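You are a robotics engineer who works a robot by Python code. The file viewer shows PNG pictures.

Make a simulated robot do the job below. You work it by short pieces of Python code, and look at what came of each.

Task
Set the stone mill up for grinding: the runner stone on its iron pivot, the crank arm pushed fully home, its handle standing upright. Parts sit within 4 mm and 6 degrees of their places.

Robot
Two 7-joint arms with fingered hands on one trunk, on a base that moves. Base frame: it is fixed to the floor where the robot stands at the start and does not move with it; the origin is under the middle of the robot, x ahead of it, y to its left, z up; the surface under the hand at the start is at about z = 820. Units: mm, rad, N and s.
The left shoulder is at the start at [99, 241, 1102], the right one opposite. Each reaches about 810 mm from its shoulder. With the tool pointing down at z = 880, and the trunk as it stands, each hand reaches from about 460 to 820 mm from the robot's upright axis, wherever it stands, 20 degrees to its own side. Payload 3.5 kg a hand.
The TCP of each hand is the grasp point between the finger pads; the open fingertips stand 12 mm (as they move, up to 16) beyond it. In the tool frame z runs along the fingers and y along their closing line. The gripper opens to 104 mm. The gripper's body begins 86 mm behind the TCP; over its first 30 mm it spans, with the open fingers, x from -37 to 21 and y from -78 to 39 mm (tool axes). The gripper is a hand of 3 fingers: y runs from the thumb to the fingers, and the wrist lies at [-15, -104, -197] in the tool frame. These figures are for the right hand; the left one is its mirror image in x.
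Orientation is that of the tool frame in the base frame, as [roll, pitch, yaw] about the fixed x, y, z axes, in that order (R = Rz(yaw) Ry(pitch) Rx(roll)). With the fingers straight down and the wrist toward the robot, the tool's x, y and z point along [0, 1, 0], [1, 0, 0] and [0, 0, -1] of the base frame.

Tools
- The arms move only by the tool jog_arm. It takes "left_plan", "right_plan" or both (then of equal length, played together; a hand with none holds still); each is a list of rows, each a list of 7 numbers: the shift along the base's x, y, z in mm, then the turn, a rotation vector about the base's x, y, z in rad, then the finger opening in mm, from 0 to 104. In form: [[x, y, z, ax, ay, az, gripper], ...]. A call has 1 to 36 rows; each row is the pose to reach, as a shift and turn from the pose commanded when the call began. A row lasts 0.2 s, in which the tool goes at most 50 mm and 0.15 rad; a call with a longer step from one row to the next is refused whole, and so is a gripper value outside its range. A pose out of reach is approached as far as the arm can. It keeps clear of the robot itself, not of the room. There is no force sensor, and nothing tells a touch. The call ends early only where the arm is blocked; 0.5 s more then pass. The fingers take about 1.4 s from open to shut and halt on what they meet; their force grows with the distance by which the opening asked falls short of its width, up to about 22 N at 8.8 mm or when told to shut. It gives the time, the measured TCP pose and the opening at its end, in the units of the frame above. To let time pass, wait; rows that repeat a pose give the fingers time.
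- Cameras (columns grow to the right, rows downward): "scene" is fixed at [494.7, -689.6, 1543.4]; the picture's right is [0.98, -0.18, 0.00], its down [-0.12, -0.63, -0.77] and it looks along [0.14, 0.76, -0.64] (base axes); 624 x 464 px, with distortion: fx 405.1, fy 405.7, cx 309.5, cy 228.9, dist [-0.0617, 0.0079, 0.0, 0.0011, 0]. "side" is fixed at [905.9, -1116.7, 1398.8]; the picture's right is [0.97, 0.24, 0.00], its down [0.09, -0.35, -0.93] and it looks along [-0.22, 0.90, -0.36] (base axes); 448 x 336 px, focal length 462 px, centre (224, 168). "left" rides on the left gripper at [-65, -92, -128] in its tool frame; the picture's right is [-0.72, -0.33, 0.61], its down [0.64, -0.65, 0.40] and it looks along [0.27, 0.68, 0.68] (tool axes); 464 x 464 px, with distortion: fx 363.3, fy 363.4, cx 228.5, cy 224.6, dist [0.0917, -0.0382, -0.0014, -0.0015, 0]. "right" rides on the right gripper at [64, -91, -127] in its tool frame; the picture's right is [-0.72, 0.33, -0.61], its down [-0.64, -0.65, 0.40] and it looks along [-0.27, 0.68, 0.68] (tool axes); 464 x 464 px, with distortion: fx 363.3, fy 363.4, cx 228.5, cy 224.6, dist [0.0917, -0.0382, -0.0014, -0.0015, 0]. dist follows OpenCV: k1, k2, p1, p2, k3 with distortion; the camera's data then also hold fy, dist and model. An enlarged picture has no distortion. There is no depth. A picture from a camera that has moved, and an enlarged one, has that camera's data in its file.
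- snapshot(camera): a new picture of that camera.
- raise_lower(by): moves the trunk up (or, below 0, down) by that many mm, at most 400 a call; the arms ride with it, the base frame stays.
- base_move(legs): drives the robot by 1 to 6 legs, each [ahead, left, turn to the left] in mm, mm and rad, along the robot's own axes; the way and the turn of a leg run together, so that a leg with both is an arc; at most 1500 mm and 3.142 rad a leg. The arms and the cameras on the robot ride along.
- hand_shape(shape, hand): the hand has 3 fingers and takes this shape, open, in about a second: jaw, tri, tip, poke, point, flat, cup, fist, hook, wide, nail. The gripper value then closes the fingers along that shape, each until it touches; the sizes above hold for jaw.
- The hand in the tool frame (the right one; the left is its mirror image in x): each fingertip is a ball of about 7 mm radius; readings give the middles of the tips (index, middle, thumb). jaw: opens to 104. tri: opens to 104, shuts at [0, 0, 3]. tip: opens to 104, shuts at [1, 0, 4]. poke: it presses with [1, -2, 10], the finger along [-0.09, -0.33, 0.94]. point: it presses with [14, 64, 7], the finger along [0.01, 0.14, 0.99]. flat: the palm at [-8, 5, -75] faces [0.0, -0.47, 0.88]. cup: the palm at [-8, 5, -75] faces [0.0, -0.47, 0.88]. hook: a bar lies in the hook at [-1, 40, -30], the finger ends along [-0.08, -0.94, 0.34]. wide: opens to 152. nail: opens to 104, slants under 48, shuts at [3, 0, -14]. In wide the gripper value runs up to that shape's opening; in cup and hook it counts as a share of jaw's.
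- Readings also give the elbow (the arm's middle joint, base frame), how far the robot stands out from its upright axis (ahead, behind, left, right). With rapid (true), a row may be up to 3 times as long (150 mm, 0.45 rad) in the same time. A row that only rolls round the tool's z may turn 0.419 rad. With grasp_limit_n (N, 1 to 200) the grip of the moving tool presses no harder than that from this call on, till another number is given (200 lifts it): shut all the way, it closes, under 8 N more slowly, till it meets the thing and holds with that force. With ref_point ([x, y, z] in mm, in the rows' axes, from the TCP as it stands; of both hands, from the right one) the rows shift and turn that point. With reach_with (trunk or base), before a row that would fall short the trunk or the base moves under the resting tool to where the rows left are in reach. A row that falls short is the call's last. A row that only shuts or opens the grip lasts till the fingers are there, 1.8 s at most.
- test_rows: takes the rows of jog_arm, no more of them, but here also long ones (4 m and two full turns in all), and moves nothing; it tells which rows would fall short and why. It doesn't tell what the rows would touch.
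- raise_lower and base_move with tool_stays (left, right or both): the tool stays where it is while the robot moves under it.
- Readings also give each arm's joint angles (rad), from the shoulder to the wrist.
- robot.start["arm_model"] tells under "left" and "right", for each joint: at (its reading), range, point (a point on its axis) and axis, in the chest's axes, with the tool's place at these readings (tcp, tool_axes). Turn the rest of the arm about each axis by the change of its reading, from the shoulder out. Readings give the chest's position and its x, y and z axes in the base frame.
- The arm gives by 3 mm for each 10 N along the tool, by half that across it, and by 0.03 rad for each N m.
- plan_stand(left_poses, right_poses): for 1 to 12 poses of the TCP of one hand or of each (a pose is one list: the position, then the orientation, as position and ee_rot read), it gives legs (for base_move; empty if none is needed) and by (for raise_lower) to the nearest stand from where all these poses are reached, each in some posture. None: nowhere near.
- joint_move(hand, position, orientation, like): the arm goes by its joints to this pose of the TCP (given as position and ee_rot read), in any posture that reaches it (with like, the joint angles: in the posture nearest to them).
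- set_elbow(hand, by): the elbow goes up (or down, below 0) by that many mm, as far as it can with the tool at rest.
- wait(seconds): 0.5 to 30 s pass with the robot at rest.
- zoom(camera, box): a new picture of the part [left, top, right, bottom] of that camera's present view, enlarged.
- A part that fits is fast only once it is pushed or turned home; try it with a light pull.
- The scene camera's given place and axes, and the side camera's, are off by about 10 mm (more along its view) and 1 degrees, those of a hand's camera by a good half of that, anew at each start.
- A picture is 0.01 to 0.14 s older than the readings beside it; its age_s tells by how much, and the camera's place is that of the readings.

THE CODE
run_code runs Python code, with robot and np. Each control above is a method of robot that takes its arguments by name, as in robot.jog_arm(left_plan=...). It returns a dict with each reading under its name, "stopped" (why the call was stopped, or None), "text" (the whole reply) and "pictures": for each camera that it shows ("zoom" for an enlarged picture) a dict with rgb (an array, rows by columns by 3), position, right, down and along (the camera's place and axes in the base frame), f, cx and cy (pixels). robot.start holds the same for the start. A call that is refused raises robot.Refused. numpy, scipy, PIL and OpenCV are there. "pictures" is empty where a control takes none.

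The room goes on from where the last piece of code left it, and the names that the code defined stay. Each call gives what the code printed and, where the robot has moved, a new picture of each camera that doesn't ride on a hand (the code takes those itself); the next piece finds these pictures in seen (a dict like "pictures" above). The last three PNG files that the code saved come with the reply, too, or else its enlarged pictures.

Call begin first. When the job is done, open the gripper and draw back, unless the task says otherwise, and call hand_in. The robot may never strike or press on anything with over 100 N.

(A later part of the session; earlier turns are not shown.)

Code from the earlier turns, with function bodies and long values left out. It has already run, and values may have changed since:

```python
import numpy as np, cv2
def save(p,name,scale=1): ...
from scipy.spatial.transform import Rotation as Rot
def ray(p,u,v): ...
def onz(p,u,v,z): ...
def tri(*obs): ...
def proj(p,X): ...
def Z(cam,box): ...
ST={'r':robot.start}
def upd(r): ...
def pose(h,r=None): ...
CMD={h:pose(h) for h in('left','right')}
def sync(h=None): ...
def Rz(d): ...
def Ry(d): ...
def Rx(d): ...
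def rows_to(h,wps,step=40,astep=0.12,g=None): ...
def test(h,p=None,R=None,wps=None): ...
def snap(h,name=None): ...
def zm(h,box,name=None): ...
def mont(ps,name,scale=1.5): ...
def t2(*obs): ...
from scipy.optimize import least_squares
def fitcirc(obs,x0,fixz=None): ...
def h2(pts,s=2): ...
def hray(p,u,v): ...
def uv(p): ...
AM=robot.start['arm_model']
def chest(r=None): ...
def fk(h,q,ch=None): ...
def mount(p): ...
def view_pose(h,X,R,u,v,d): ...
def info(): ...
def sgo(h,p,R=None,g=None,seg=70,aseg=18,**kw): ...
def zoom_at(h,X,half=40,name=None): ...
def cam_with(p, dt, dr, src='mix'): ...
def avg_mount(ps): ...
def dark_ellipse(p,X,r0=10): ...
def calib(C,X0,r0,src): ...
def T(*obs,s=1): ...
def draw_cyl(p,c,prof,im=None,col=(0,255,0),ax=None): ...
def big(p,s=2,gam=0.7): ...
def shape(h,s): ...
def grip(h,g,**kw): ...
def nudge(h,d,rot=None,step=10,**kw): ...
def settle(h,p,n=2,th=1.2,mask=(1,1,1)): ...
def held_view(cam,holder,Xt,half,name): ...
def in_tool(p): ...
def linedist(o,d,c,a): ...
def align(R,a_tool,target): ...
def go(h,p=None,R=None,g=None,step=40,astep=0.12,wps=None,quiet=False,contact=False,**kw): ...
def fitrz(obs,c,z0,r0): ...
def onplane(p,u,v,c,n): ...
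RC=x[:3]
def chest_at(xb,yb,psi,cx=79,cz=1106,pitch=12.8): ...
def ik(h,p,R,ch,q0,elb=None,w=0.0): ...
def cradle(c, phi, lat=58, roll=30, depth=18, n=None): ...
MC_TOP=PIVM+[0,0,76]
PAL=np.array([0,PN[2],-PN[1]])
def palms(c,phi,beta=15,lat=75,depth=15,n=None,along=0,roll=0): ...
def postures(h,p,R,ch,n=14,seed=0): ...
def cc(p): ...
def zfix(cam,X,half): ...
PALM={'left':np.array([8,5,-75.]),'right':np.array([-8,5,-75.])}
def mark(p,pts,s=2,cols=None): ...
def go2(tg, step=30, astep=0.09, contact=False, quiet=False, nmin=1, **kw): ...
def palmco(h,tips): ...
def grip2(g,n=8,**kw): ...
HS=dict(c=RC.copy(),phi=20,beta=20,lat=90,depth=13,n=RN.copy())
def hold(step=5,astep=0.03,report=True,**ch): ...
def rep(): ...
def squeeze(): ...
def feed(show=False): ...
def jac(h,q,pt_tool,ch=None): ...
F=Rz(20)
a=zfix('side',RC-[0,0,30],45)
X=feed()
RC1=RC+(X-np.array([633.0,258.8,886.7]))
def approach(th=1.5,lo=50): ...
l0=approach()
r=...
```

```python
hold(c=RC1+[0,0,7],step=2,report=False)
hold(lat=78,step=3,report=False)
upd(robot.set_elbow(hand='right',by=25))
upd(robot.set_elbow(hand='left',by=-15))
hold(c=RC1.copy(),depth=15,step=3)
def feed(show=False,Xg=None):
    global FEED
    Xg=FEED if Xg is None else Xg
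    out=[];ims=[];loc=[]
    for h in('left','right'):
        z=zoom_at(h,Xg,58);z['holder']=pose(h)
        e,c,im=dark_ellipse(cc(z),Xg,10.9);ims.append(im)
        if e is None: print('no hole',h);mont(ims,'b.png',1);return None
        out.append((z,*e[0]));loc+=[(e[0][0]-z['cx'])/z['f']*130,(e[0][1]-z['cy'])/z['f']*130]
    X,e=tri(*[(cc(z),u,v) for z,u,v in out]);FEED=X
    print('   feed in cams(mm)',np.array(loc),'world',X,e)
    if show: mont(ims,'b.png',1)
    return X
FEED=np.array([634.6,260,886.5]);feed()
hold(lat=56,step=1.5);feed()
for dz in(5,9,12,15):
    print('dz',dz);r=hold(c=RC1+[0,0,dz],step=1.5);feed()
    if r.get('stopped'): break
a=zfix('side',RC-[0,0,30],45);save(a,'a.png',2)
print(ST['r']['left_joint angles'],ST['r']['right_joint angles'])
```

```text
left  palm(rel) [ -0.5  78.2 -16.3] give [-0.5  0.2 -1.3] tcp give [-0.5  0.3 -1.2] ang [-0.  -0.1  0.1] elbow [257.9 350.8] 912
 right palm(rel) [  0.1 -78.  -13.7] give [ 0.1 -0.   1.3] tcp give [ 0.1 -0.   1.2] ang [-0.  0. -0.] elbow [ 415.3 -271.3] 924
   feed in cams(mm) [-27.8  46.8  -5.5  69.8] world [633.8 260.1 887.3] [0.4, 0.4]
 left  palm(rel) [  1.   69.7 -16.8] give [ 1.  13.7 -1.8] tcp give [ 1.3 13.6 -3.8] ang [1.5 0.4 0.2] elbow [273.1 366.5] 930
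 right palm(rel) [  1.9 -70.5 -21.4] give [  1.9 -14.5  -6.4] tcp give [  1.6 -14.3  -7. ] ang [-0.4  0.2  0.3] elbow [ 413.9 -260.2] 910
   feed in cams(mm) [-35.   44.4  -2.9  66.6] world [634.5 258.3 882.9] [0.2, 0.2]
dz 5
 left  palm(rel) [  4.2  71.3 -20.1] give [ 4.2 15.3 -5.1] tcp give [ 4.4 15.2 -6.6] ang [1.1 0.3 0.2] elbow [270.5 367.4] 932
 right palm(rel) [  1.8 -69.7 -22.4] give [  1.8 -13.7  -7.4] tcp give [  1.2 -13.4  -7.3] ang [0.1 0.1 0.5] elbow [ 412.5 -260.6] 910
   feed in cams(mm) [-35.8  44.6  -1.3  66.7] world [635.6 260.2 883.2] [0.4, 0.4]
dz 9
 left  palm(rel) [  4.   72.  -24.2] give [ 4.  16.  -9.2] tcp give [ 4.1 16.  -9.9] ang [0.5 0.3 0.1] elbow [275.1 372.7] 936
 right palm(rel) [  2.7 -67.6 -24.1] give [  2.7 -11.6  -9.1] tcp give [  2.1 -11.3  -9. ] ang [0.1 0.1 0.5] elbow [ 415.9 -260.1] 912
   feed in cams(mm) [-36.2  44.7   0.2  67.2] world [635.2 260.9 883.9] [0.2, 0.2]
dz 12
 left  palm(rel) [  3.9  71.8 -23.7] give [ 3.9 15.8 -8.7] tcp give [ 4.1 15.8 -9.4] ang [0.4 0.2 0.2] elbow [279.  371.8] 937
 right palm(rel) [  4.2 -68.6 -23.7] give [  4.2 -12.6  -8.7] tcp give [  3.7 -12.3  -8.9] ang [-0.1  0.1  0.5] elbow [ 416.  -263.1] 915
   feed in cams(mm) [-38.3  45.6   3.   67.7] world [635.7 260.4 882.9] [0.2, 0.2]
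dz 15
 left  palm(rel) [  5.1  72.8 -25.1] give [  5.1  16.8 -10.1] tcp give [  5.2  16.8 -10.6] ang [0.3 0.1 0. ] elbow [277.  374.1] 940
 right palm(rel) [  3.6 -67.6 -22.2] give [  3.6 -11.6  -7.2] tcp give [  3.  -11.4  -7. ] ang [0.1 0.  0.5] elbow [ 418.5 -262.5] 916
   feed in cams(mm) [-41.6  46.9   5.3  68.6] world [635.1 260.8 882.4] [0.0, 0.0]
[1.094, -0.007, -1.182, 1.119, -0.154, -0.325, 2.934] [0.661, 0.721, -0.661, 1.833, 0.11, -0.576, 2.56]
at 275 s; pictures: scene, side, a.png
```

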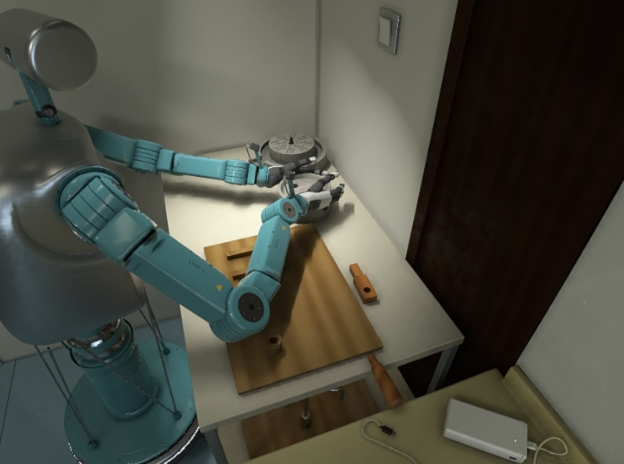

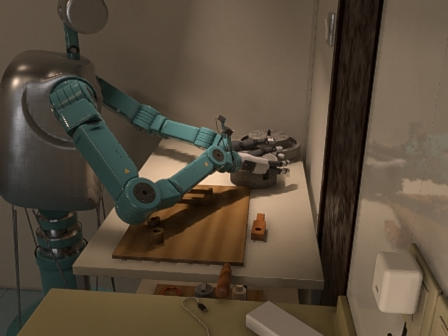

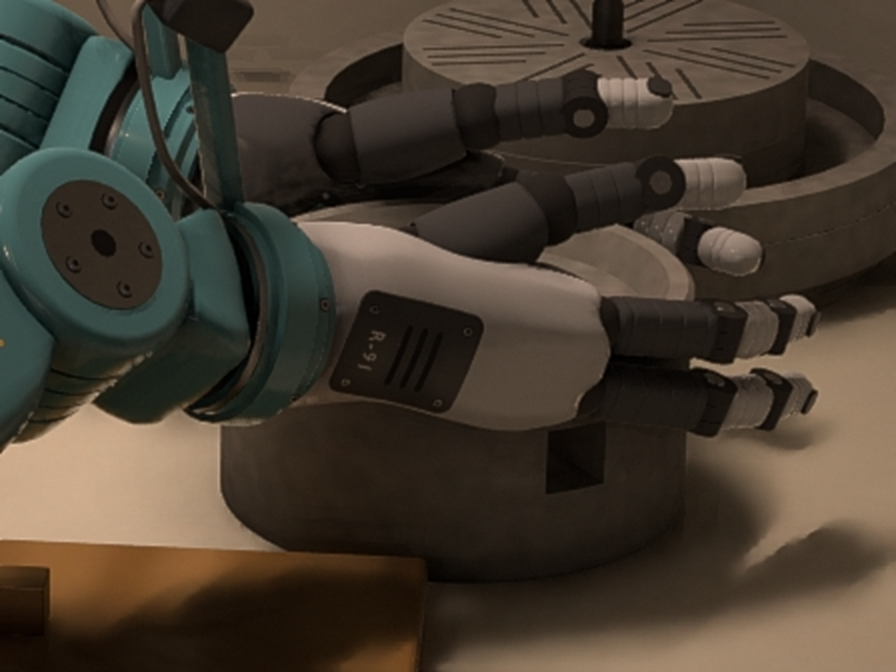

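```python
hold(c=RC1+[0,0,6],step=2,report=False)
hold(lat=84,step=3)
hold(c=RC1+[0,0,70],step=15,roll=0,lat=88,n=np.array([0,0,1.]))
upd(robot.set_elbow(hand='right',by=50))
def edge_fit(pics,c0,n0,fitn=True,search=14,prof=None,show=None):
    # fit the runner's pose to the floor edge and the inner rim edge
    prof=prof or [(-10.9,60.0),(0,66.6),(-2,74.7)]
    c=np.array(c0,float);n=np.array(n0,float)
    G=[cv2.GaussianBlur(cv2.cvtColor(np.asarray(p['rgb']).astype(np.uint8),cv2.COLOR_RGB2GRAY).astype(np.float32),(0,0),1.0) for p in pics]
    from scipy.ndimage import map_coordinates
    Qs=[cc(p) for p in pics];a=np.linspace(0,2*np.pi,180,endpoint=False)
    def circ(c,n,h,r_):
        e1=np.cross(n,[1,0,0]);e1/=np.linalg.norm(e1);e2=np.cross(n,e1)
        return c+n*h+r_*(np.outer(np.cos(a),e1)+np.outer(np.sin(a),e2))
    for it,sr in enumerate((search,search*0.6,4,3)):
        O=[]
        for k,(g,q) in enumerate(zip(G,Qs)):
            for j,(h,r_) in enumerate(prof):
                X=circ(c,n,h,r_);ok=((X-q['position'])@q['along'])>30;uvp=proj(q,X);t=np.roll(uvp,-1,0)-np.roll(uvp,1,0);t/=np.linalg.norm(t,axis=1)[:,None];nn=np.stack([-t[:,1],t[:,0]],1)
                s=np.arange(-sr,sr+.1,0.5)
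                for i in range(len(a)):
                    if not ok[i] or not(sr+2<uvp[i,0]<g.shape[1]-sr-2 and sr+2<uvp[i,1]<g.shape[0]-sr-2): continue
                    v=np.mean([map_coordinates(g,[uvp[i,1]+s*nn[i,1]+m*t[i,1],uvp[i,0]+s*nn[i,0]+m*t[i,0]],order=1) for m in(-2,0,2)],0)
                    d=np.abs(np.gradient(v))*2;m=np.argmax(d*np.exp(-0.5*(s/(sr*0.8))**2))
                    if 1.2<d[m] and v.min()>45: O.append((k,j,i,uvp[i]+s[m]*nn[i],nn[i]))
        def res(x):
            nn_=np.array([x[3],x[4],1]);nn_/=np.linalg.norm(nn_)
            PP={(k,j):proj(Qs[k],circ(x[:3],nn_,*prof[j])) for k in range(len(Qs)) for j in range(len(prof))}
            return np.array([(PP[k,j][i]-p)@m for k,j,i,p,m in O]+list((x[3:]-np.array(n0[:2])/n0[2])*(10 if fitn else 1e5)))
        s_=least_squares(res,list(c)+[n[0]/n[2],n[1]/n[2]],loss='cauchy',f_scale=1.5,x_scale=[1,1,1,.01,.01])
        c=s_.x[:3];n=np.array([s_.x[3],s_.x[4],1]);n/=np.linalg.norm(n)
    print('runner',c,'tilt',np.degrees(n[:2]),'pts',len(O),'med',np.median(np.abs(s_.fun)))
    if show: mont([draw_cyl(q,c,prof,big(p,1.5),ax=n) for p,q in zip(pics,Qs)],show,1)
    return c,n
g=np.array([659.5,229.5,894.5])
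ps=[zoom_at(h,g,150) for h in('left','right')]
RC2,n2=edge_fit(ps,g,[0,0,1.],show='a.png');feed(Xg=np.array([635,260,883.]))
```

```text
left  palm(rel) [ -0.6  84.6 -16.7] give [-0.6  0.6 -1.7] tcp give [-0.5  0.7 -1.6] ang [-0.  -0.   0.1] elbow [265.4 370.9] 920
 right palm(rel) [  0.6 -84.2 -14.9] give [ 0.6 -0.2  0.1] tcp give [ 0.5 -0.2  0.2] ang [ 0.1 -0.1  0. ] elbow [ 414.4 -273.3] 921
 left  palm(rel) [ -0.6  87.1 -16.2] give [-0.6 -0.9 -1.2] tcp give [-0.5 -0.8 -1.5] ang [ 0.2 -0.   0.1] elbow [287.4 406.1] 973
 right palm(rel) [ -1.3 -88.4 -14.7] give [-1.3 -0.4  0.3] tcp give [-1.1 -0.5  0.1] ang [-0.1  0.2 -0.2] elbow [ 439.1 -285. ] 956
runner [658.3 230.4 895.5] tilt [ 0.3 -2.8] pts 482 med 0.652476313414365
   feed in cams(mm) [-50.7  64.1  14.8  78.1] world [635.4 260.8 883. ] [0.4, 0.4]
at 282 s; pictures: scene, side, a.png
```

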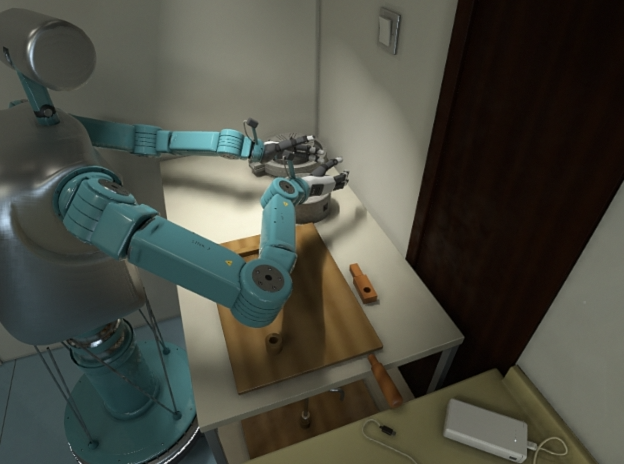

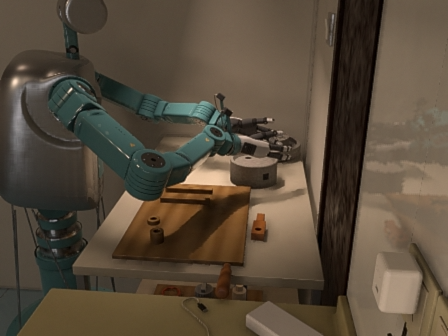

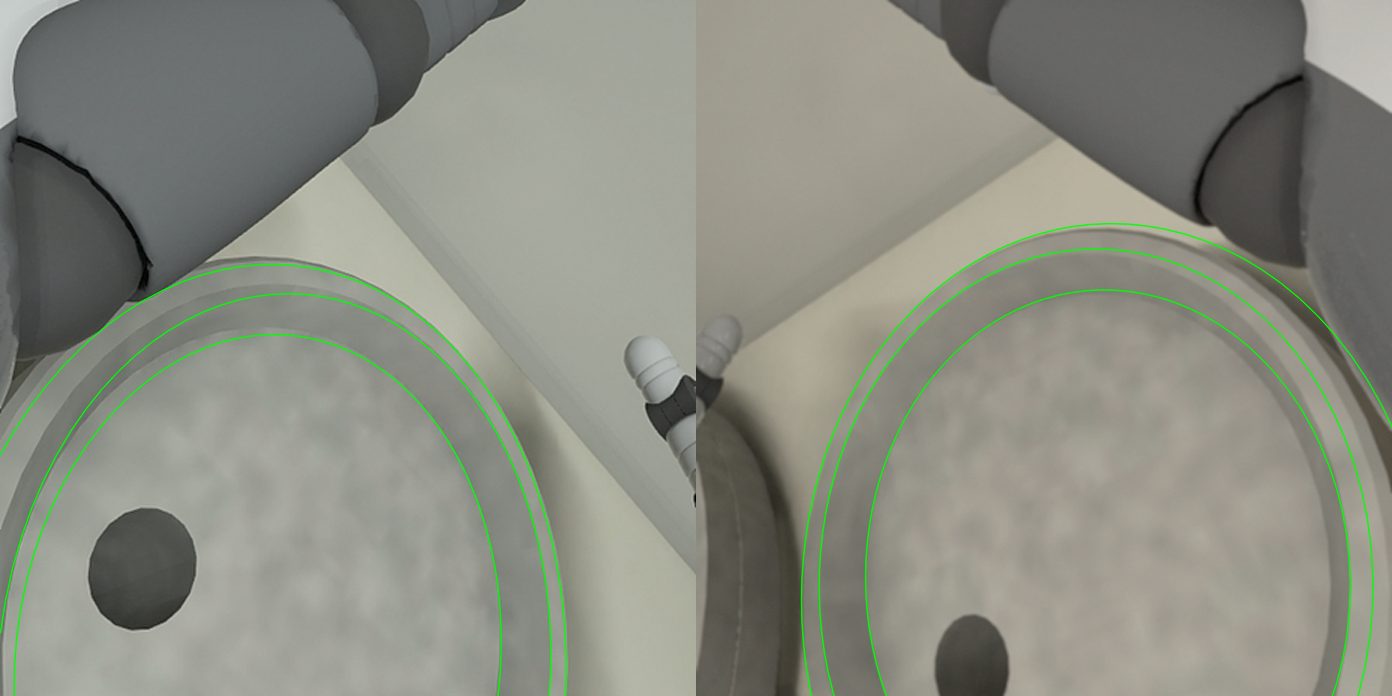

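```python
RC2,n2=edge_fit(ps,[659.5,233.8,894],[0,0,1.],search=8,show='a.png')
ch=chest()
for beta in(20,30):
  for nm,c,phi in(('pick',RC2,20),('pick',RC2,30),('mill',MC_TOP+[0,0,30],30),('mill',MC_TOP+[0,0,30],38)):
    C=palms(c,phi,beta,lat=90,depth=48,along=116);o=[]
    for h in('left','right'):
        q,e,pts=ik(h,*C[h],ch,np.array(ST['r'][h+'_joint angles']))
        o.append('%s e%.0f d%.0f elbow %s z%.0f wrist z%.0f q%s'%(h,e,np.linalg.norm(pts[5]-pts[1]),uv(pts[3]),pts[3][2],pts[5][2],q))
    print(beta,nm,phi,' | '.join(o))
```

```text
runner [658.  233.8 895.2] tilt [-0.3 -0.2] pts 593 med 0.511566113920237
20 pick 20 left e0 d416 elbow [213.9 421.6] z895 wrist z933 q[ 0.9  0.2 -1.2  1.8 -0.1 -0.8  2.6] | right e0 d306 elbow [ 394.7 -334.8] z958 wrist z933 q[ 0.5  1.  -0.9  2.2 -0.3 -0.8  3. ]
20 pick 30 left e0 d418 elbow [219.1 384.8] z884 wrist z933 q[ 0.9  0.1 -1.2  1.7 -0.3 -1.   2.7] | right e0 d329 elbow [ 398.7 -354.9] z991 wrist z933 q[ 0.6  1.1 -0.9  2.1 -0.2 -0.5  3. ]
20 mill 30 left e0 d426 elbow [186.7 543.8] z996 wrist z1036 q[ 1.2  0.7 -1.1  1.7  0.5 -0.6  2.4] | right e0 d443 elbow [ 503.2 -110.1] z989 wrist z1036 q[ 1.3  0.4 -1.2  1.6  0.2 -0.9  2.7]
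20 mill 38 left e0 d412 elbow [197.9 523.5] z973 wrist z1036 q[ 1.1  0.6 -1.   1.8  0.2 -0.9  2.6] | right e0 d453 elbow [ 512.8 -131.7] z1009 wrist z1036 q[ 1.3  0.4 -1.2  1.6  0.4 -0.6  2.5]
30 pick 20 left e0 d414 elbow [243.5 433.6] z929 wrist z976 q[ 1.1  0.2 -1.2  1.8  0.2 -0.9  2.6] | right e0 d298 elbow [ 425.7 -334.5] z997 wrist z976 q[ 0.8  1.1 -1.   2.3  0.1 -0.9  3. ]
30 pick 30 left e0 d414 elbow [246.  394.5] z910 wrist z976 q[ 1.   0.1 -1.2  1.8 -0.  -1.1  2.7] | right e0 d323 elbow [ 423.  -352.4] z1026 wrist z976 q[ 0.9  1.2 -1.1  2.2  0.3 -0.5  2.8]
30 mill 30 left e0 d438 elbow [205.7 538.8] z1010 wrist z1079 q[ 1.3  0.6 -1.   1.6  0.8 -0.8  2.3] | right e0 d455 elbow [513.7 -99.3] z1018 wrist z1079 q[ 1.4  0.3 -1.2  1.6  0.5 -0.9  2.6]
30 mill 38 left e0 d423 elbow [215.8 527. ] z1001 wrist z1079 q[ 1.3  0.6 -1.   1.7  0.5 -1.   2.5] | right e0 d466 elbow [ 519.2 -116.5] z1029 wrist z1079 q[ 1.4  0.4 -1.2  1.5  0.7 -0.8  2.4]
at 282 s; pictures: a.png
```

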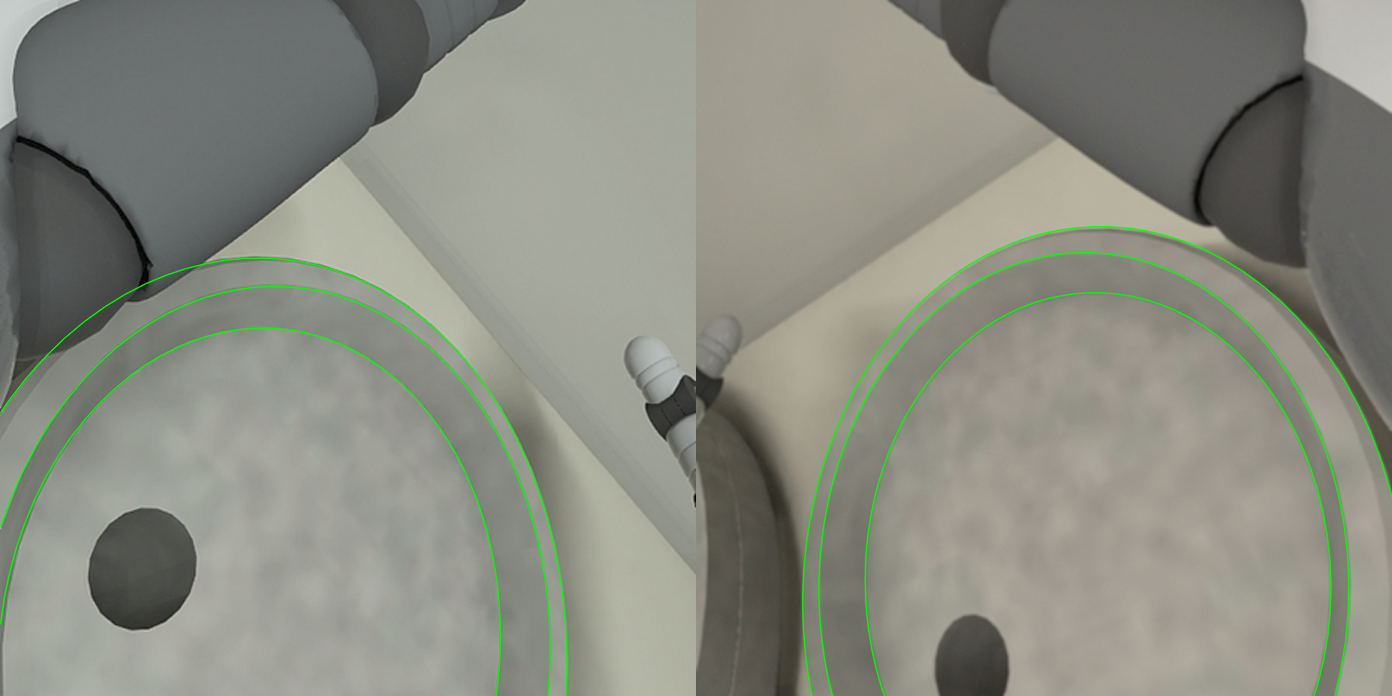

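```python
upd(robot.base_move(legs=[[-70,0,0]]));sync();info()
grip2(90,6)
HS.update(c=RC2+[0,0,55],phi=20,beta=20,lat=100,depth=46,n=np.array([0,0,1.]),along=112,roll=0)
def rep():
    r=ST['r'];F=align(Rz(HS['phi']),np.array([0,0,1.]),HS['n'])
    for h in('left','right'):
        t,R=pose(h);L=PALM[h]+HS.get('along',0)*PAL;pm=t+R@L;pc=CMD[h][0]+CMD[h][1]@L
        print(' %-5s at'%h,F.T@(pm-HS['c']),'give',F.T@(pm-pc),'ang',F.T@np.degrees(Rot.from_matrix(R@CMD[h][1].T).as_rotvec()),'tips',palmco(h,r[h+'_fingertips'])[:2].ravel(),'elb',uv(r[h+'_elbow']),round(r[h+'_elbow'][2]),'q7',r[h+'_joint angles'][6])
hold(step=20)
hold(c=RC2.copy(),step=10)
a=zfix('side',RC-[30,0,30],65);save(a,'a.png',2)
```

```text
left tcp [622.  227.5 952.4] elbow [161.4, 410.8, 975.3] uv [223.7 380.5] wrist uv [451.4 214.5] [501.8 200.9] q [1.236, 0.077, -1.189, 1.347, 0.215, -0.656, 2.506]
right tcp [635.  190.8 954.3] elbow [441.4, -259.2, 999.2] uv [ 395.4 -325.1] wrist uv [505.8 -68.1] [547.4 -36.6] q [1.019, 0.976, -1.021, 1.96, 0.168, -0.703, 2.803]
base [-13.3, 21.4, 0.554] out [736.0, 240.0, 307.0, 551.0] chest [47.0, 58.0, 1123.0] [-218.0, 536.0]
90 left [104.3   2.2  27.4 115.5   2.   -2.   50.2  18.3  60.2] radius [122.1 130.8]
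90 right [103.7   3.6  26.4 116.2   2.   -1.5  49.8  18.7  61.5] radius [120.9 131.4]
 left  at [  0.4 100.1 -45.5] give [0.4 0.1 0.5] ang [0.3 0.  0.2] tips [104.3   2.2  27.4 115.5   2.   -2. ] elb [197.3 410.9] 952 q7 2.538
 right at [   0.1 -100.9  -46.5] give [ 0.1 -0.9 -0.5] ang [-0.2  0.  -0.2] tips [103.7   3.6  26.4 116.2   2.   -1.5] elb [ 366.4 -333. ] 967 q7 2.73
 left  at [  1.   99.7 -44.7] give [ 1.  -0.3  1.3] ang [0.1 0.  0.1] tips [104.3   2.2  27.4 115.5   2.   -2. ] elb [182.7 395.5] 927 q7 2.55
 right at [  -1.  -101.   -46.5] give [-1.  -1.  -0.5] ang [-0.2  0.  -0.2] tips [103.7   3.6  26.4 116.2   2.   -1.5] elb [ 329.4 -317.1] 918 q7 2.581
at 288 s; pictures: scene, side, a.png
```

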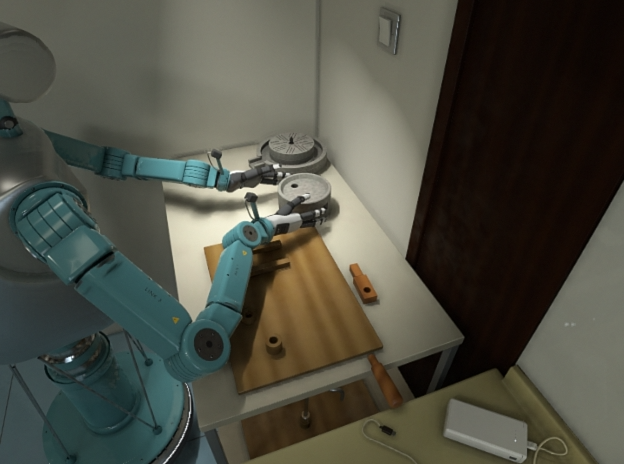

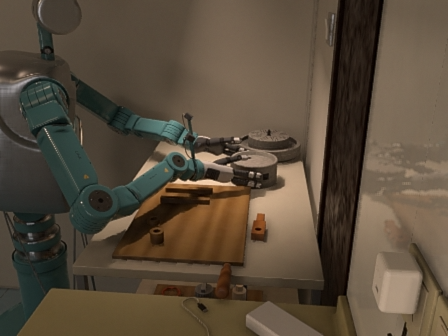

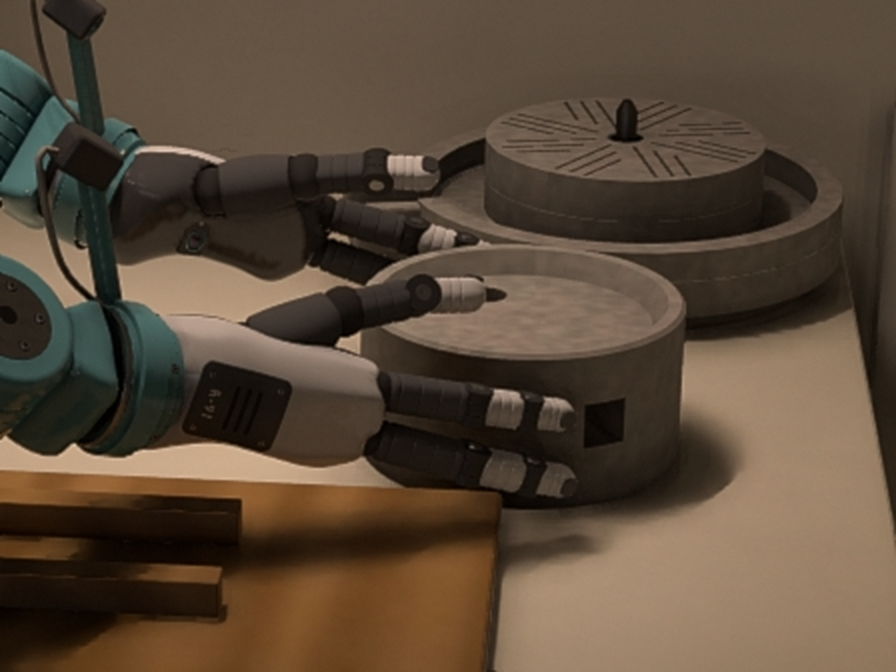

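```python
for lat in(86,80,75,70,65,60):
    print(lat);r=hold(lat=lat,step=2.5)
    if r.get('stopped'): break
feed()
for dz in(5,10,15):
    print('dz',dz);r=hold(c=RC2+[0,0,dz],step=1.5);feed()
    if r.get('stopped'): break
a=zfix('side',RC2-[10,0,30],50);save(a,'a.png',2)
```

```text
86
 left  at [  0.8  86.1 -46.1] give [ 0.8  0.1 -0.1] ang [0.1 0.  0.1] tips [104.3   2.2  27.4 115.5   2.   -2. ] elb [185.4 381.9] 924 q7 2.546
 right at [ -0.7 -88.  -47. ] give [-0.7 -2.  -1. ] ang [-0.2  0.  -0.2] tips [103.7   3.6  26.4 116.2   2.   -1.5] elb [ 330.5 -304.9] 911 q7 2.567
80
 left  at [ -0.1  83.  -46.4] give [-0.1  3.  -0.4] ang [ 0.3 -0.   0.5] tips [104.6   1.6  26.7 116.    0.7  -2.1] elb [185.5 379.4] 923 q7 2.548
 right at [ -0.4 -81.6 -47.7] give [-0.4 -1.6 -1.7] ang [-0.2  0.2 -0.4] tips [103.6   2.   27.6 116.2   2.   -1.5] elb [ 332.6 -300.2] 904 q7 2.562
75
 left  at [ -0.1  80.6 -45.2] give [-0.1  5.6  0.8] ang [0.6 0.1 1.2] tips [104.8  -0.2  26.8 115.8  -0.3  -0.6] elb [188.2 377.2] 924 q7 2.583
 right at [ -0.2 -80.9 -46.9] give [-0.2 -5.9 -0.9] ang [-0.4  0.2 -0.9] tips [104.2   0.3  27.7 115.8   0.6  -1.8] elb [ 334.3 -296.2] 904 q7 2.559
70
 left  at [  0.5  80.2 -46.2] give [ 0.5 10.2 -0.2] ang [0.9 0.  2. ] tips [104.8   0.6  27.  114.6   1.3  -1.1] elb [186.8 372.9] 919 q7 2.587
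 right at [  1.1 -78.7 -46.5] give [ 1.1 -8.7 -0.5] ang [-0.4 -0.  -1.6] tips [104.2   0.3  27.7 114.8  -0.3  -1.3] elb [ 330.6 -290.8] 900 q7 2.559
65
 left  at [  0.1  79.8 -47. ] give [ 0.1 14.8 -1. ] ang [0.9 0.3 2.8] tips [104.1  -0.4  27.1 116.3   1.   -1.3] elb [192.6 368.7] 918 q7 2.588
 right at [ -0.5 -79.2 -46.6] give [ -0.5 -14.2  -0.6] ang [-0.7  0.  -2.4] tips [104.2   0.3  27.7 116.9   1.5  -1.3] elb [ 330.4 -285.2] 896 q7 2.559
60
 left  at [  0.7  80.5 -46.8] give [ 0.7 20.5 -0.8] ang [1.2 0.2 3.6] tips [104.1  -0.4  27.1 116.3   1.   -1.3] elb [191.6 365.3] 918 q7 2.592
 right at [ -0.4 -78.8 -48.1] give [ -0.4 -18.8  -2.1] ang [-0.9  0.2 -3.2] tips [104.2   0.3  27.7 116.9   1.5  -1.3] elb [ 333.6 -285.2] 893 q7 2.557
   feed in cams(mm) [-12.9  -8.3 -24.   13.2] world [641.1 273.4 866. ] [8.3, 8.3]
dz 5
 left  at [  1.2  81.5 -51.5] give [ 1.2 21.5 -5.5] ang [1.2 0.7 3.8] tips [103.6   1.5  26.5 114.8   1.9  -2.2] elb [191.8 365.2] 924 q7 2.59
 right at [  0.7 -80.3 -50.8] give [  0.7 -20.3  -4.8] ang [-0.7  0.8 -3.6] tips [103.5   1.3  26.  115.7   1.6  -2.2] elb [ 333.4 -283.1] 895 q7 2.555
   feed in cams(mm) [-13.   -8.1 -23.5  14.7] world [642.7 275.1 865.3] [8.4, 8.4]
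dz 10
 left  at [ -0.8  81.6 -54.7] give [-0.8 21.6 -8.7] ang [0.8 1.5 4. ] tips [104.3   1.7  26.2 114.8   1.9  -2.2] elb [191.6 365.4] 921 q7 2.585
 right at [  0.1 -81.5 -54.7] give [  0.1 -21.5  -8.7] ang [-0.5  1.5 -3.8] tips [103.2   2.2  25.8 116.1   2.5  -2.3] elb [ 336.  -285.9] 896 q7 2.557
   feed in cams(mm) [-12.9  -8.5 -23.5  15.7] world [642.8 275.8 866. ] [7.9, 7.9]
dz 15
 left  at [ -0.9  80.7 -59.4] give [ -0.9  20.7 -13.4] ang [0.3 2.3 4. ] tips [103.9   1.2  25.9 114.8   1.9  -2.2] elb [193.1 368.3] 921 q7 2.581
 right at [ -0.3 -79.8 -58.2] give [ -0.3 -19.8 -12.2] ang [-0.2  2.1 -3.9] tips [103.8   2.6  24.7 116.    1.8  -2.6] elb [ 333.5 -281.2] 896 q7 2.555
   feed in cams(mm) [-13.   -8.1 -22.5  16.2] world [640.7 274.6 867.2] [7.5, 7.5]
at 299 s; pictures: scene, side, a.png
```

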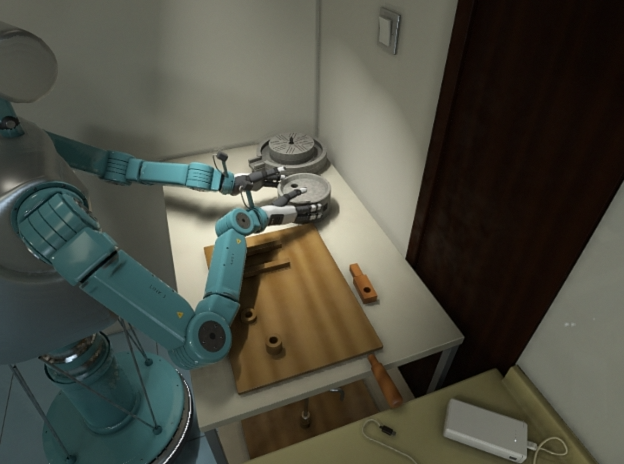

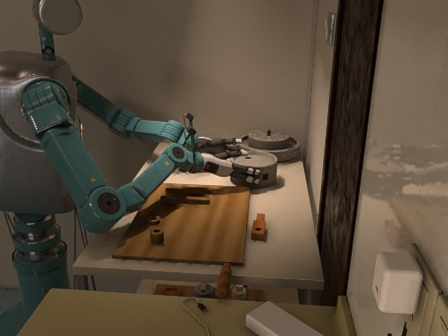

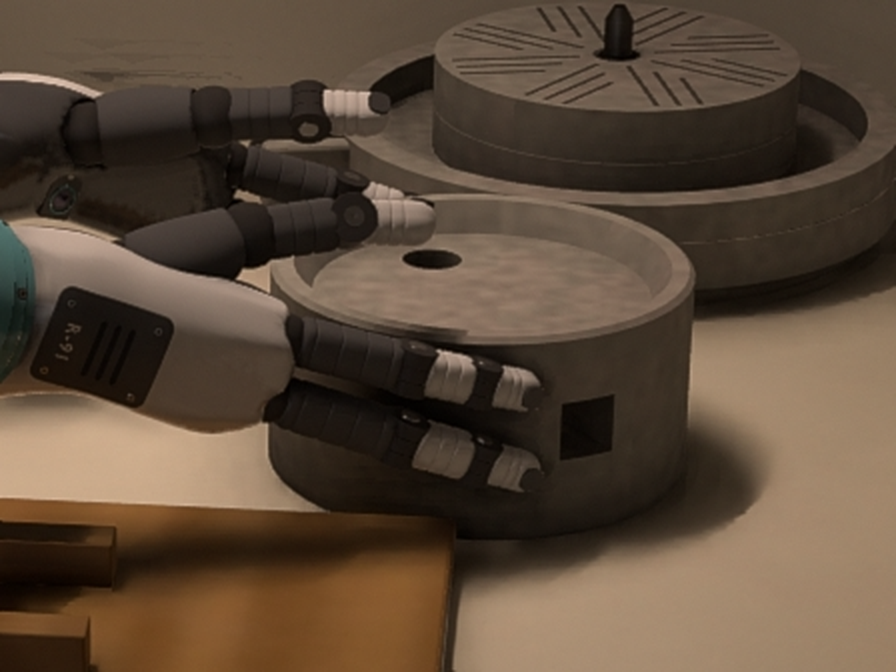

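```python
def stone_side(half=40):
    return zfix('side',RC2-[0,0,35],half)
ims=[big(stone_side(),1)]
for dz in(20,25,30):
    print('dz',dz);r=hold(c=RC2+[0,0,dz],step=1.5);ims.append(big(stone_side(),1))
    if r.get('stopped'): break
mont(ims[:2],'a.png',1.5);mont(ims[2:],'b.png',1.5)
```

```text
dz 20
 left  at [ -0.6  82.1 -59.6] give [ -0.6  22.1 -13.6] ang [0.2 2.5 4.1] tips [104.3   1.5  25.8 114.8   1.9  -2.2] elb [194. 367.] 924 q7 2.578
 right at [ -0.9 -79.3 -57.3] give [ -0.9 -19.3 -11.3] ang [-0.1  2.1 -3.7] tips [102.8   2.5  28.7 115.9   1.7  -1.3] elb [ 336.6 -284.1] 900 q7 2.548
dz 25
 left  at [  0.3  81.4 -58.7] give [  0.3  21.4 -12.7] ang [-0.   2.4  4.1] tips [103.5  -0.2  27.2 114.8  -1.4   0.5] elb [195.1 367.7] 926 q7 2.571
 right at [ -1.5 -78.8 -59.2] give [ -1.5 -18.8 -13.2] ang [-0.1  2.1 -3.7] tips [103.9   2.8  25.7 116.1   1.8  -1.7] elb [ 340.3 -283.7] 904 q7 2.567
dz 30
 left  at [ -1.4  73.9 -53.6] give [-1.4 13.9 -7.6] ang [0.6 1.4 2.9] tips [ 92.8  26.2  30.4 116.6  -6.1  -4.1] elb [199.7 371.4] 929 q7 2.555
 right at [ -3.3 -71.4 -53.8] give [ -3.3 -11.4  -7.8] ang [-0.2  1.2 -2.5] tips [ 97.   21.   30.8 116.1  -6.8  -3.2] elb [ 344.2 -284.3] 908 q7 2.552
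at 303 s; pictures: scene, side, a.png, b.png
```

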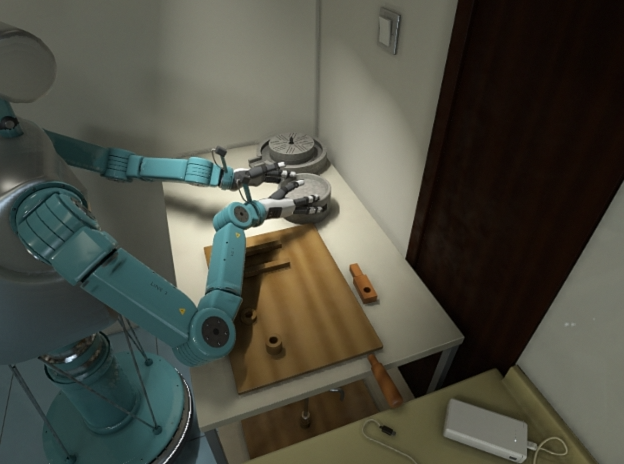

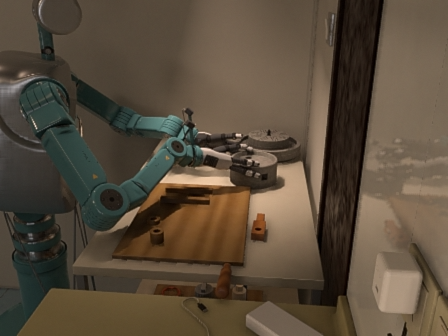

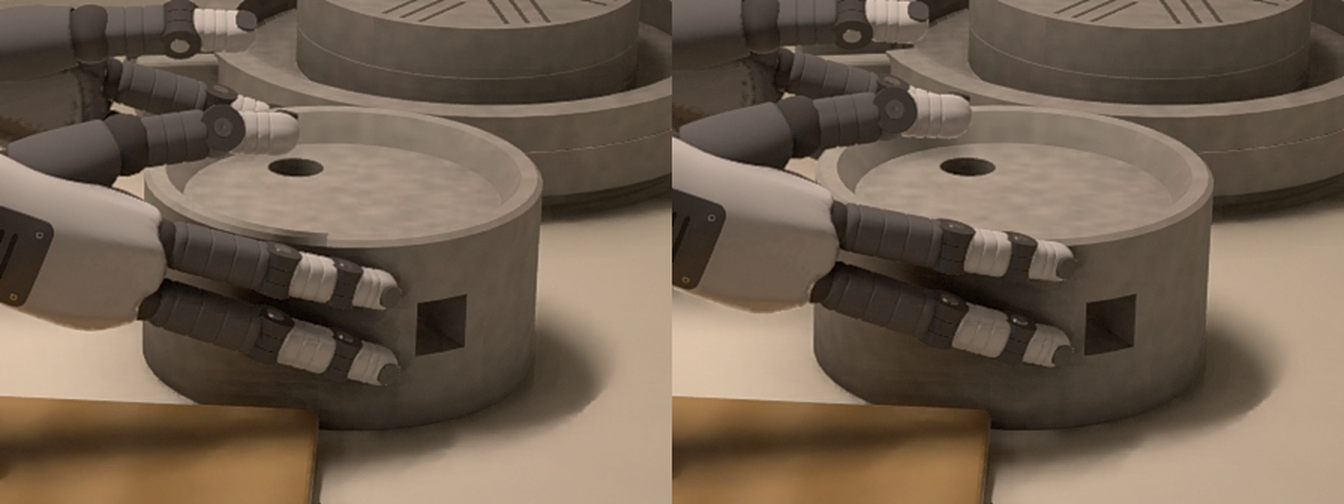

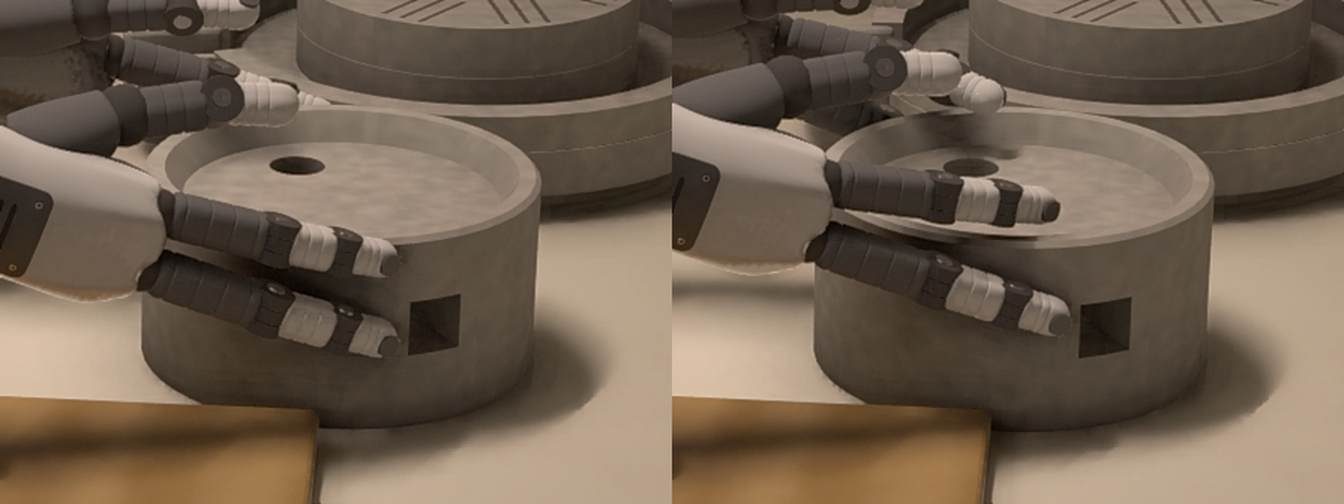

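```python
hold(c=RC2+[0,0,26],lat=75,step=3,report=False)
hold(lat=100,step=5)
hold(c=RC2+[0,0,80],step=15)
upd(robot.set_elbow(hand='right',by=40))
upd(robot.base_move(legs=[[70,0,0]]));sync();info()
grip2(40,6)
HS.update(c=RC2+[0,0,60],phi=20,beta=20,lat=90,depth=15,n=np.array([0,0,1.]),along=0,roll=5)
hold(step=20)
ps=[zoom_at(h,RC2,150) for h in('left','right')]
RC3,n3=edge_fit(ps,RC2,[0,0,1.],search=10,show='a.png');feed(Xg=np.array([635,260,883.]))
```

```text
left  at [  1.3  98.4 -44.5] give [ 1.3 -1.6  1.5] ang [-0.1  0.1 -0. ] tips [104.3   2.2  26.9 115.2   3.3  -1.3] elb [189.  402.1] 931 q7 2.525
 right at [   0.4 -100.9  -46.8] give [ 0.4 -0.9 -0.8] ang [ 0.2 -0.   0.1] tips [103.3   2.2  27.5 115.    5.1  -1.6] elb [ 338.7 -319.5] 925 q7 2.543
 left  at [  0.6 100.1 -45.9] give [0.6 0.1 0.1] ang [-0.1  0.1 -0. ] tips [104.3   2.2  26.9 116.1   2.   -1.9] elb [202.  412.6] 958 q7 2.501
 right at [  1.6 -99.6 -46.5] give [ 1.6  0.4 -0.5] ang [0.1 0.  0.1] tips [103.3   2.2  27.5 115.    2.   -1. ] elb [ 360.5 -322.4] 945 q7 2.515
left tcp [639.  273.4 963.9] elbow [192.8, 476.8, 961.8] uv [265.  440.8] wrist uv [473.6 259.8] [524.  245.9] q [1.178, 0.209, -1.152, 1.607, 0.22, -0.773, 2.499]
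right tcp [659.8 215.2 962.7] elbow [486.5, -235.9, 991.4] uv [ 443.6 -309.1] wrist uv [533.2 -47.1] [574.8 -15.4] q [0.894, 1.004, -0.899, 2.122, 0.154, -0.799, 2.782]
base [41.0, 63.4, 0.554] out [720.0, 240.0, 344.0, 557.0] chest [105.6, 95.4, 1122.2] [-217.0, 537.0]
40 left [ 96.3  20.8  24.9 107.2  22.6  -2.5  50.2  18.3  60.2] radius [105.5 113.6]
40 right [ 97.4  21.4  24.3 107.2  23.3  -0.8  50.8  17.9  61.8] radius [106.1 113.3]
 left  at [ -1.6  90.8 -15.1] give [-1.6  0.8 -0.1] ang [ 0.3 -0.1 -0. ] tips [ 96.3  20.8  24.9 107.2  22.6  -2.5] elb [281.9 401.3] 954 q7 2.52
 right at [ -1.7 -89.9 -13.8] give [-1.7  0.1  1.2] ang [ 0.1  0.1 -0.4] tips [ 97.4  21.4  24.3 107.2  23.3  -0.8] elb [ 434.2 -289.2] 950 q7 2.66
runner [657.3 232.8 895.1] tilt [-0.4 -0.4] pts 582 med 0.509800733381191
   feed in cams(mm) [-47.7  59.1  13.9  76.6] world [635.1 261.1 883.7] [0.1, 0.1]
at 314 s; pictures: scene, side, a.png
```

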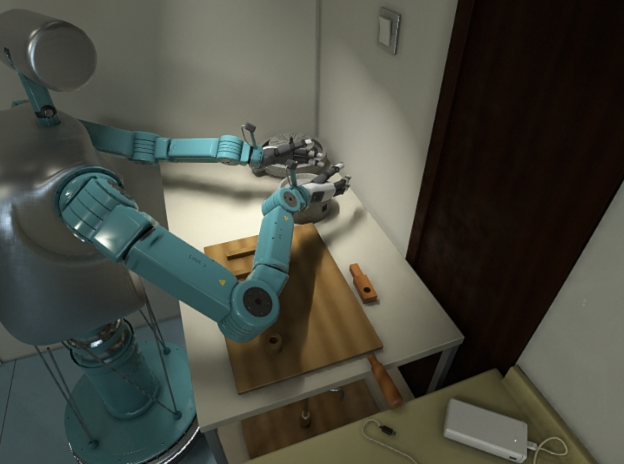

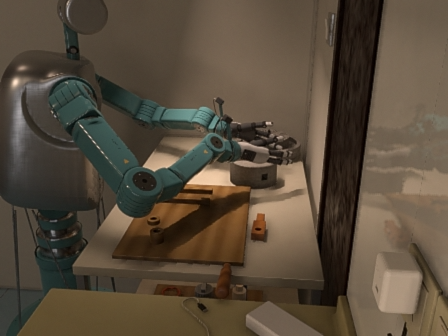

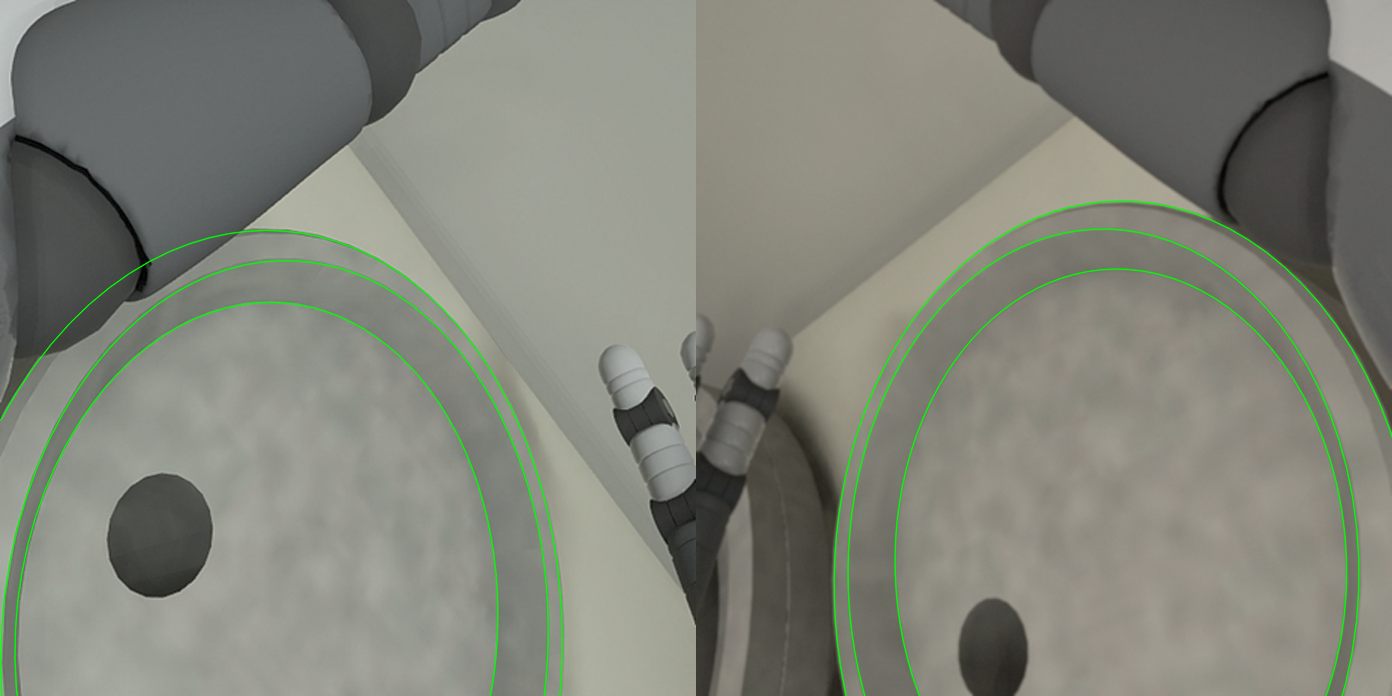

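```python
RC3=np.array([657.6,233.2,895.1])
r=hold(c=RC3.copy(),lat=82,step=12)
hold(lat=70,step=3,report=False);X0=feed()
F=Rz(20)
for give,dz in((12,3),(18,7),(23,10),(27,12.5),(31,15)):
    print('give',give,'dz',dz)
    r=hold(lat=70-give,c=RC3+[0,0,dz]-F[:,1]*0.1*give,step=1.5);X=feed()
    if r.get('stopped') or X[2]-X0[2]>2: break
save(stone_side(50),'a.png',2)
```

```text
left  at [ -1.4  81.8 -14.1] give [-1.4 -0.2  0.9] ang [ 0.3 -0.1  0.1] tips [ 96.3  20.8  24.9 107.2  22.6  -2.5] elb [269.1 375.1] 926 q7 2.519
 right at [ -0.  -82.8 -13.8] give [-0.  -0.8  1.2] ang [ 0.1  0.1 -0.4] tips [ 97.4  21.4  24.3 107.2  23.3  -0.8] elb [ 411.4 -269. ] 913 q7 2.595
   feed in cams(mm) [-30.7  38.3  -8.1  64.2] world [635.7 261.2 882.9] [0.2, 0.2]
give 12 dz 3
 left  at [ -0.8  71.9 -17.2] give [-0.8 13.9 -2.2] ang [0.6 0.1 0.4] tips [ 96.3  20.8  24.9 107.2  22.6  -2.5] elb [283.9 378.2] 945 q7 2.761
 right at [ -0.9 -68.6 -16.4] give [ -0.9 -10.6  -1.4] ang [-0.4  0.3 -0.3] tips [ 97.4  21.4  24.3 107.2  23.3  -0.8] elb [ 409.9 -256.8] 908 q7 2.574
   feed in cams(mm) [-32.1  37.7  -7.3  64.1] world [635.6 261.5 882.1] [0.4, 0.4]
give 18 dz 7
 left  at [  1.3  71.6 -21.1] give [ 1.3 19.6 -6.1] ang [0.5 0.3 0.6] tips [ 96.3  20.8  24.9 107.2  22.6  -2.5] elb [286.4 379.1] 949 q7 2.812
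 right at [  1.8 -67.5 -19.7] give [  1.8 -15.5  -4.7] ang [-0.2  0.4 -0.4] tips [ 97.4  21.4  24.3 107.2  23.3  -0.8] elb [ 412.8 -256.8] 907 q7 2.571
   feed in cams(mm) [-32.9  37.8  -6.6  63.9] world [636.9 261.4 883.3] [0.3, 0.3]
give 23 dz 10
 left  at [  3.   71.9 -24. ] give [ 3.  24.9 -9. ] ang [0.5 0.3 0.6] tips [ 96.3  20.8  24.9 107.2  22.6  -2.5] elb [286.4 379.1] 949 q7 2.806
 right at [  2.3 -66.8 -22.5] give [  2.3 -19.8  -7.5] ang [-0.4  0.3 -0.2] tips [ 97.4  21.4  24.3 107.2  23.3  -0.8] elb [ 412.8 -256.8] 907 q7 2.566
   feed in cams(mm) [-33.3  37.8  -6.7  63.2] world [638.1 261.9 883.4] [0.1, 0.1]
give 27 dz 12.5
 left  at [  5.1  71.2 -25.9] give [  5.1  28.2 -10.9] ang [0.4 0.4 0.4] tips [ 96.3  20.8  24.9 107.2  22.6  -2.5] elb [286.7 379.1] 954 q7 2.8
 right at [  3.6 -65.9 -23.1] give [  3.6 -22.9  -8.1] ang [-0.2  0.5  0.2] tips [ 97.4  21.4  24.3 107.2  23.3  -0.8] elb [ 410.9 -255.8] 906 q7 2.562
   feed in cams(mm) [-33.7  37.8  -6.3  62.4] world [639.6 263.9 883.2] [0.4, 0.4]
give 31 dz 15
STOPPED: stopped in row 4 (right hand): the arm was blocked; the commanded pose is now the measured one
time: 323.9
left_position: [691.4, 247.9, 886.3]
left_ee_rot: [-1.825, 1.206, -2.574]
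left_finger_gap: 22.4
left_shape: cup
left_fingertips: [[-16.9, 80.1, -11.3], [10.5, 88.9, -4.6], [-52.2, 40.6, -35.2]]
left_joint angles: [1.152, 0.002, -1.264, 1.127, -0.026, -0.428, 2.772]
left_elbow: [221.7, 417.5, 951.7]
right_position: [691.6, 243.4, 887.3]
right_ee_rot: [-1.805, -1.207, 0.117]
right_finger_gap: 24.5
right_shape: cup
right_fingertips: [[17.3, 82.1, -11.2], [-9.2, 89.7, -4.9], [53.8, 41.4, -35.3]]
right_joint angles: [0.634, 0.705, -0.651, 1.798, 0.106, -0.541, 2.543]
right_elbow: [447.4, -190.1, 907.1]
left joints allow a turn about the tool's z of: [0.349, -1.396]
right joints allow a turn about the tool's z of: [2.967, -2.443]
trunk travel left (down, up): [-217.0, 537.0]
robot x, y, heading: [41.2, 63.5, 0.554]
stands out: [740.0, 240.0, 300.0, 500.0]
chest position: [105.1, 94.8, 1123.3]
chest axes: [[0.8337, 0.5136, -0.2029], [-0.5245, 0.8514, 0.0001], [0.1728, 0.1063, 0.9792]]
stopped in row 4 (right hand): the arm was blocked; the commanded pose is now the measured one
 left  at [  5.2  74.  -26.3] give [  5.2  35.  -11.3] ang [ 0.2  0.4 -0.2] tips [ 96.3  20.8  24.9 107.2  22.6  -2.5] elb [284.3 377.7] 952 q7 2.772
 right at [  4.2 -67.7 -25.8] give [  4.2 -28.7 -10.8] ang [0.2 0.2 0.5] tips [ 98.1  20.   25.3 107.7  21.9  -1.2] elb [ 412.2 -257.7] 907 q7 2.543
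   feed in cams(mm) [-32.3  38.5  -6.4  62.3] world [640.7 263.1 883.7] [0.1, 0.1]
at 324 s; pictures: scene, side, a.png
```

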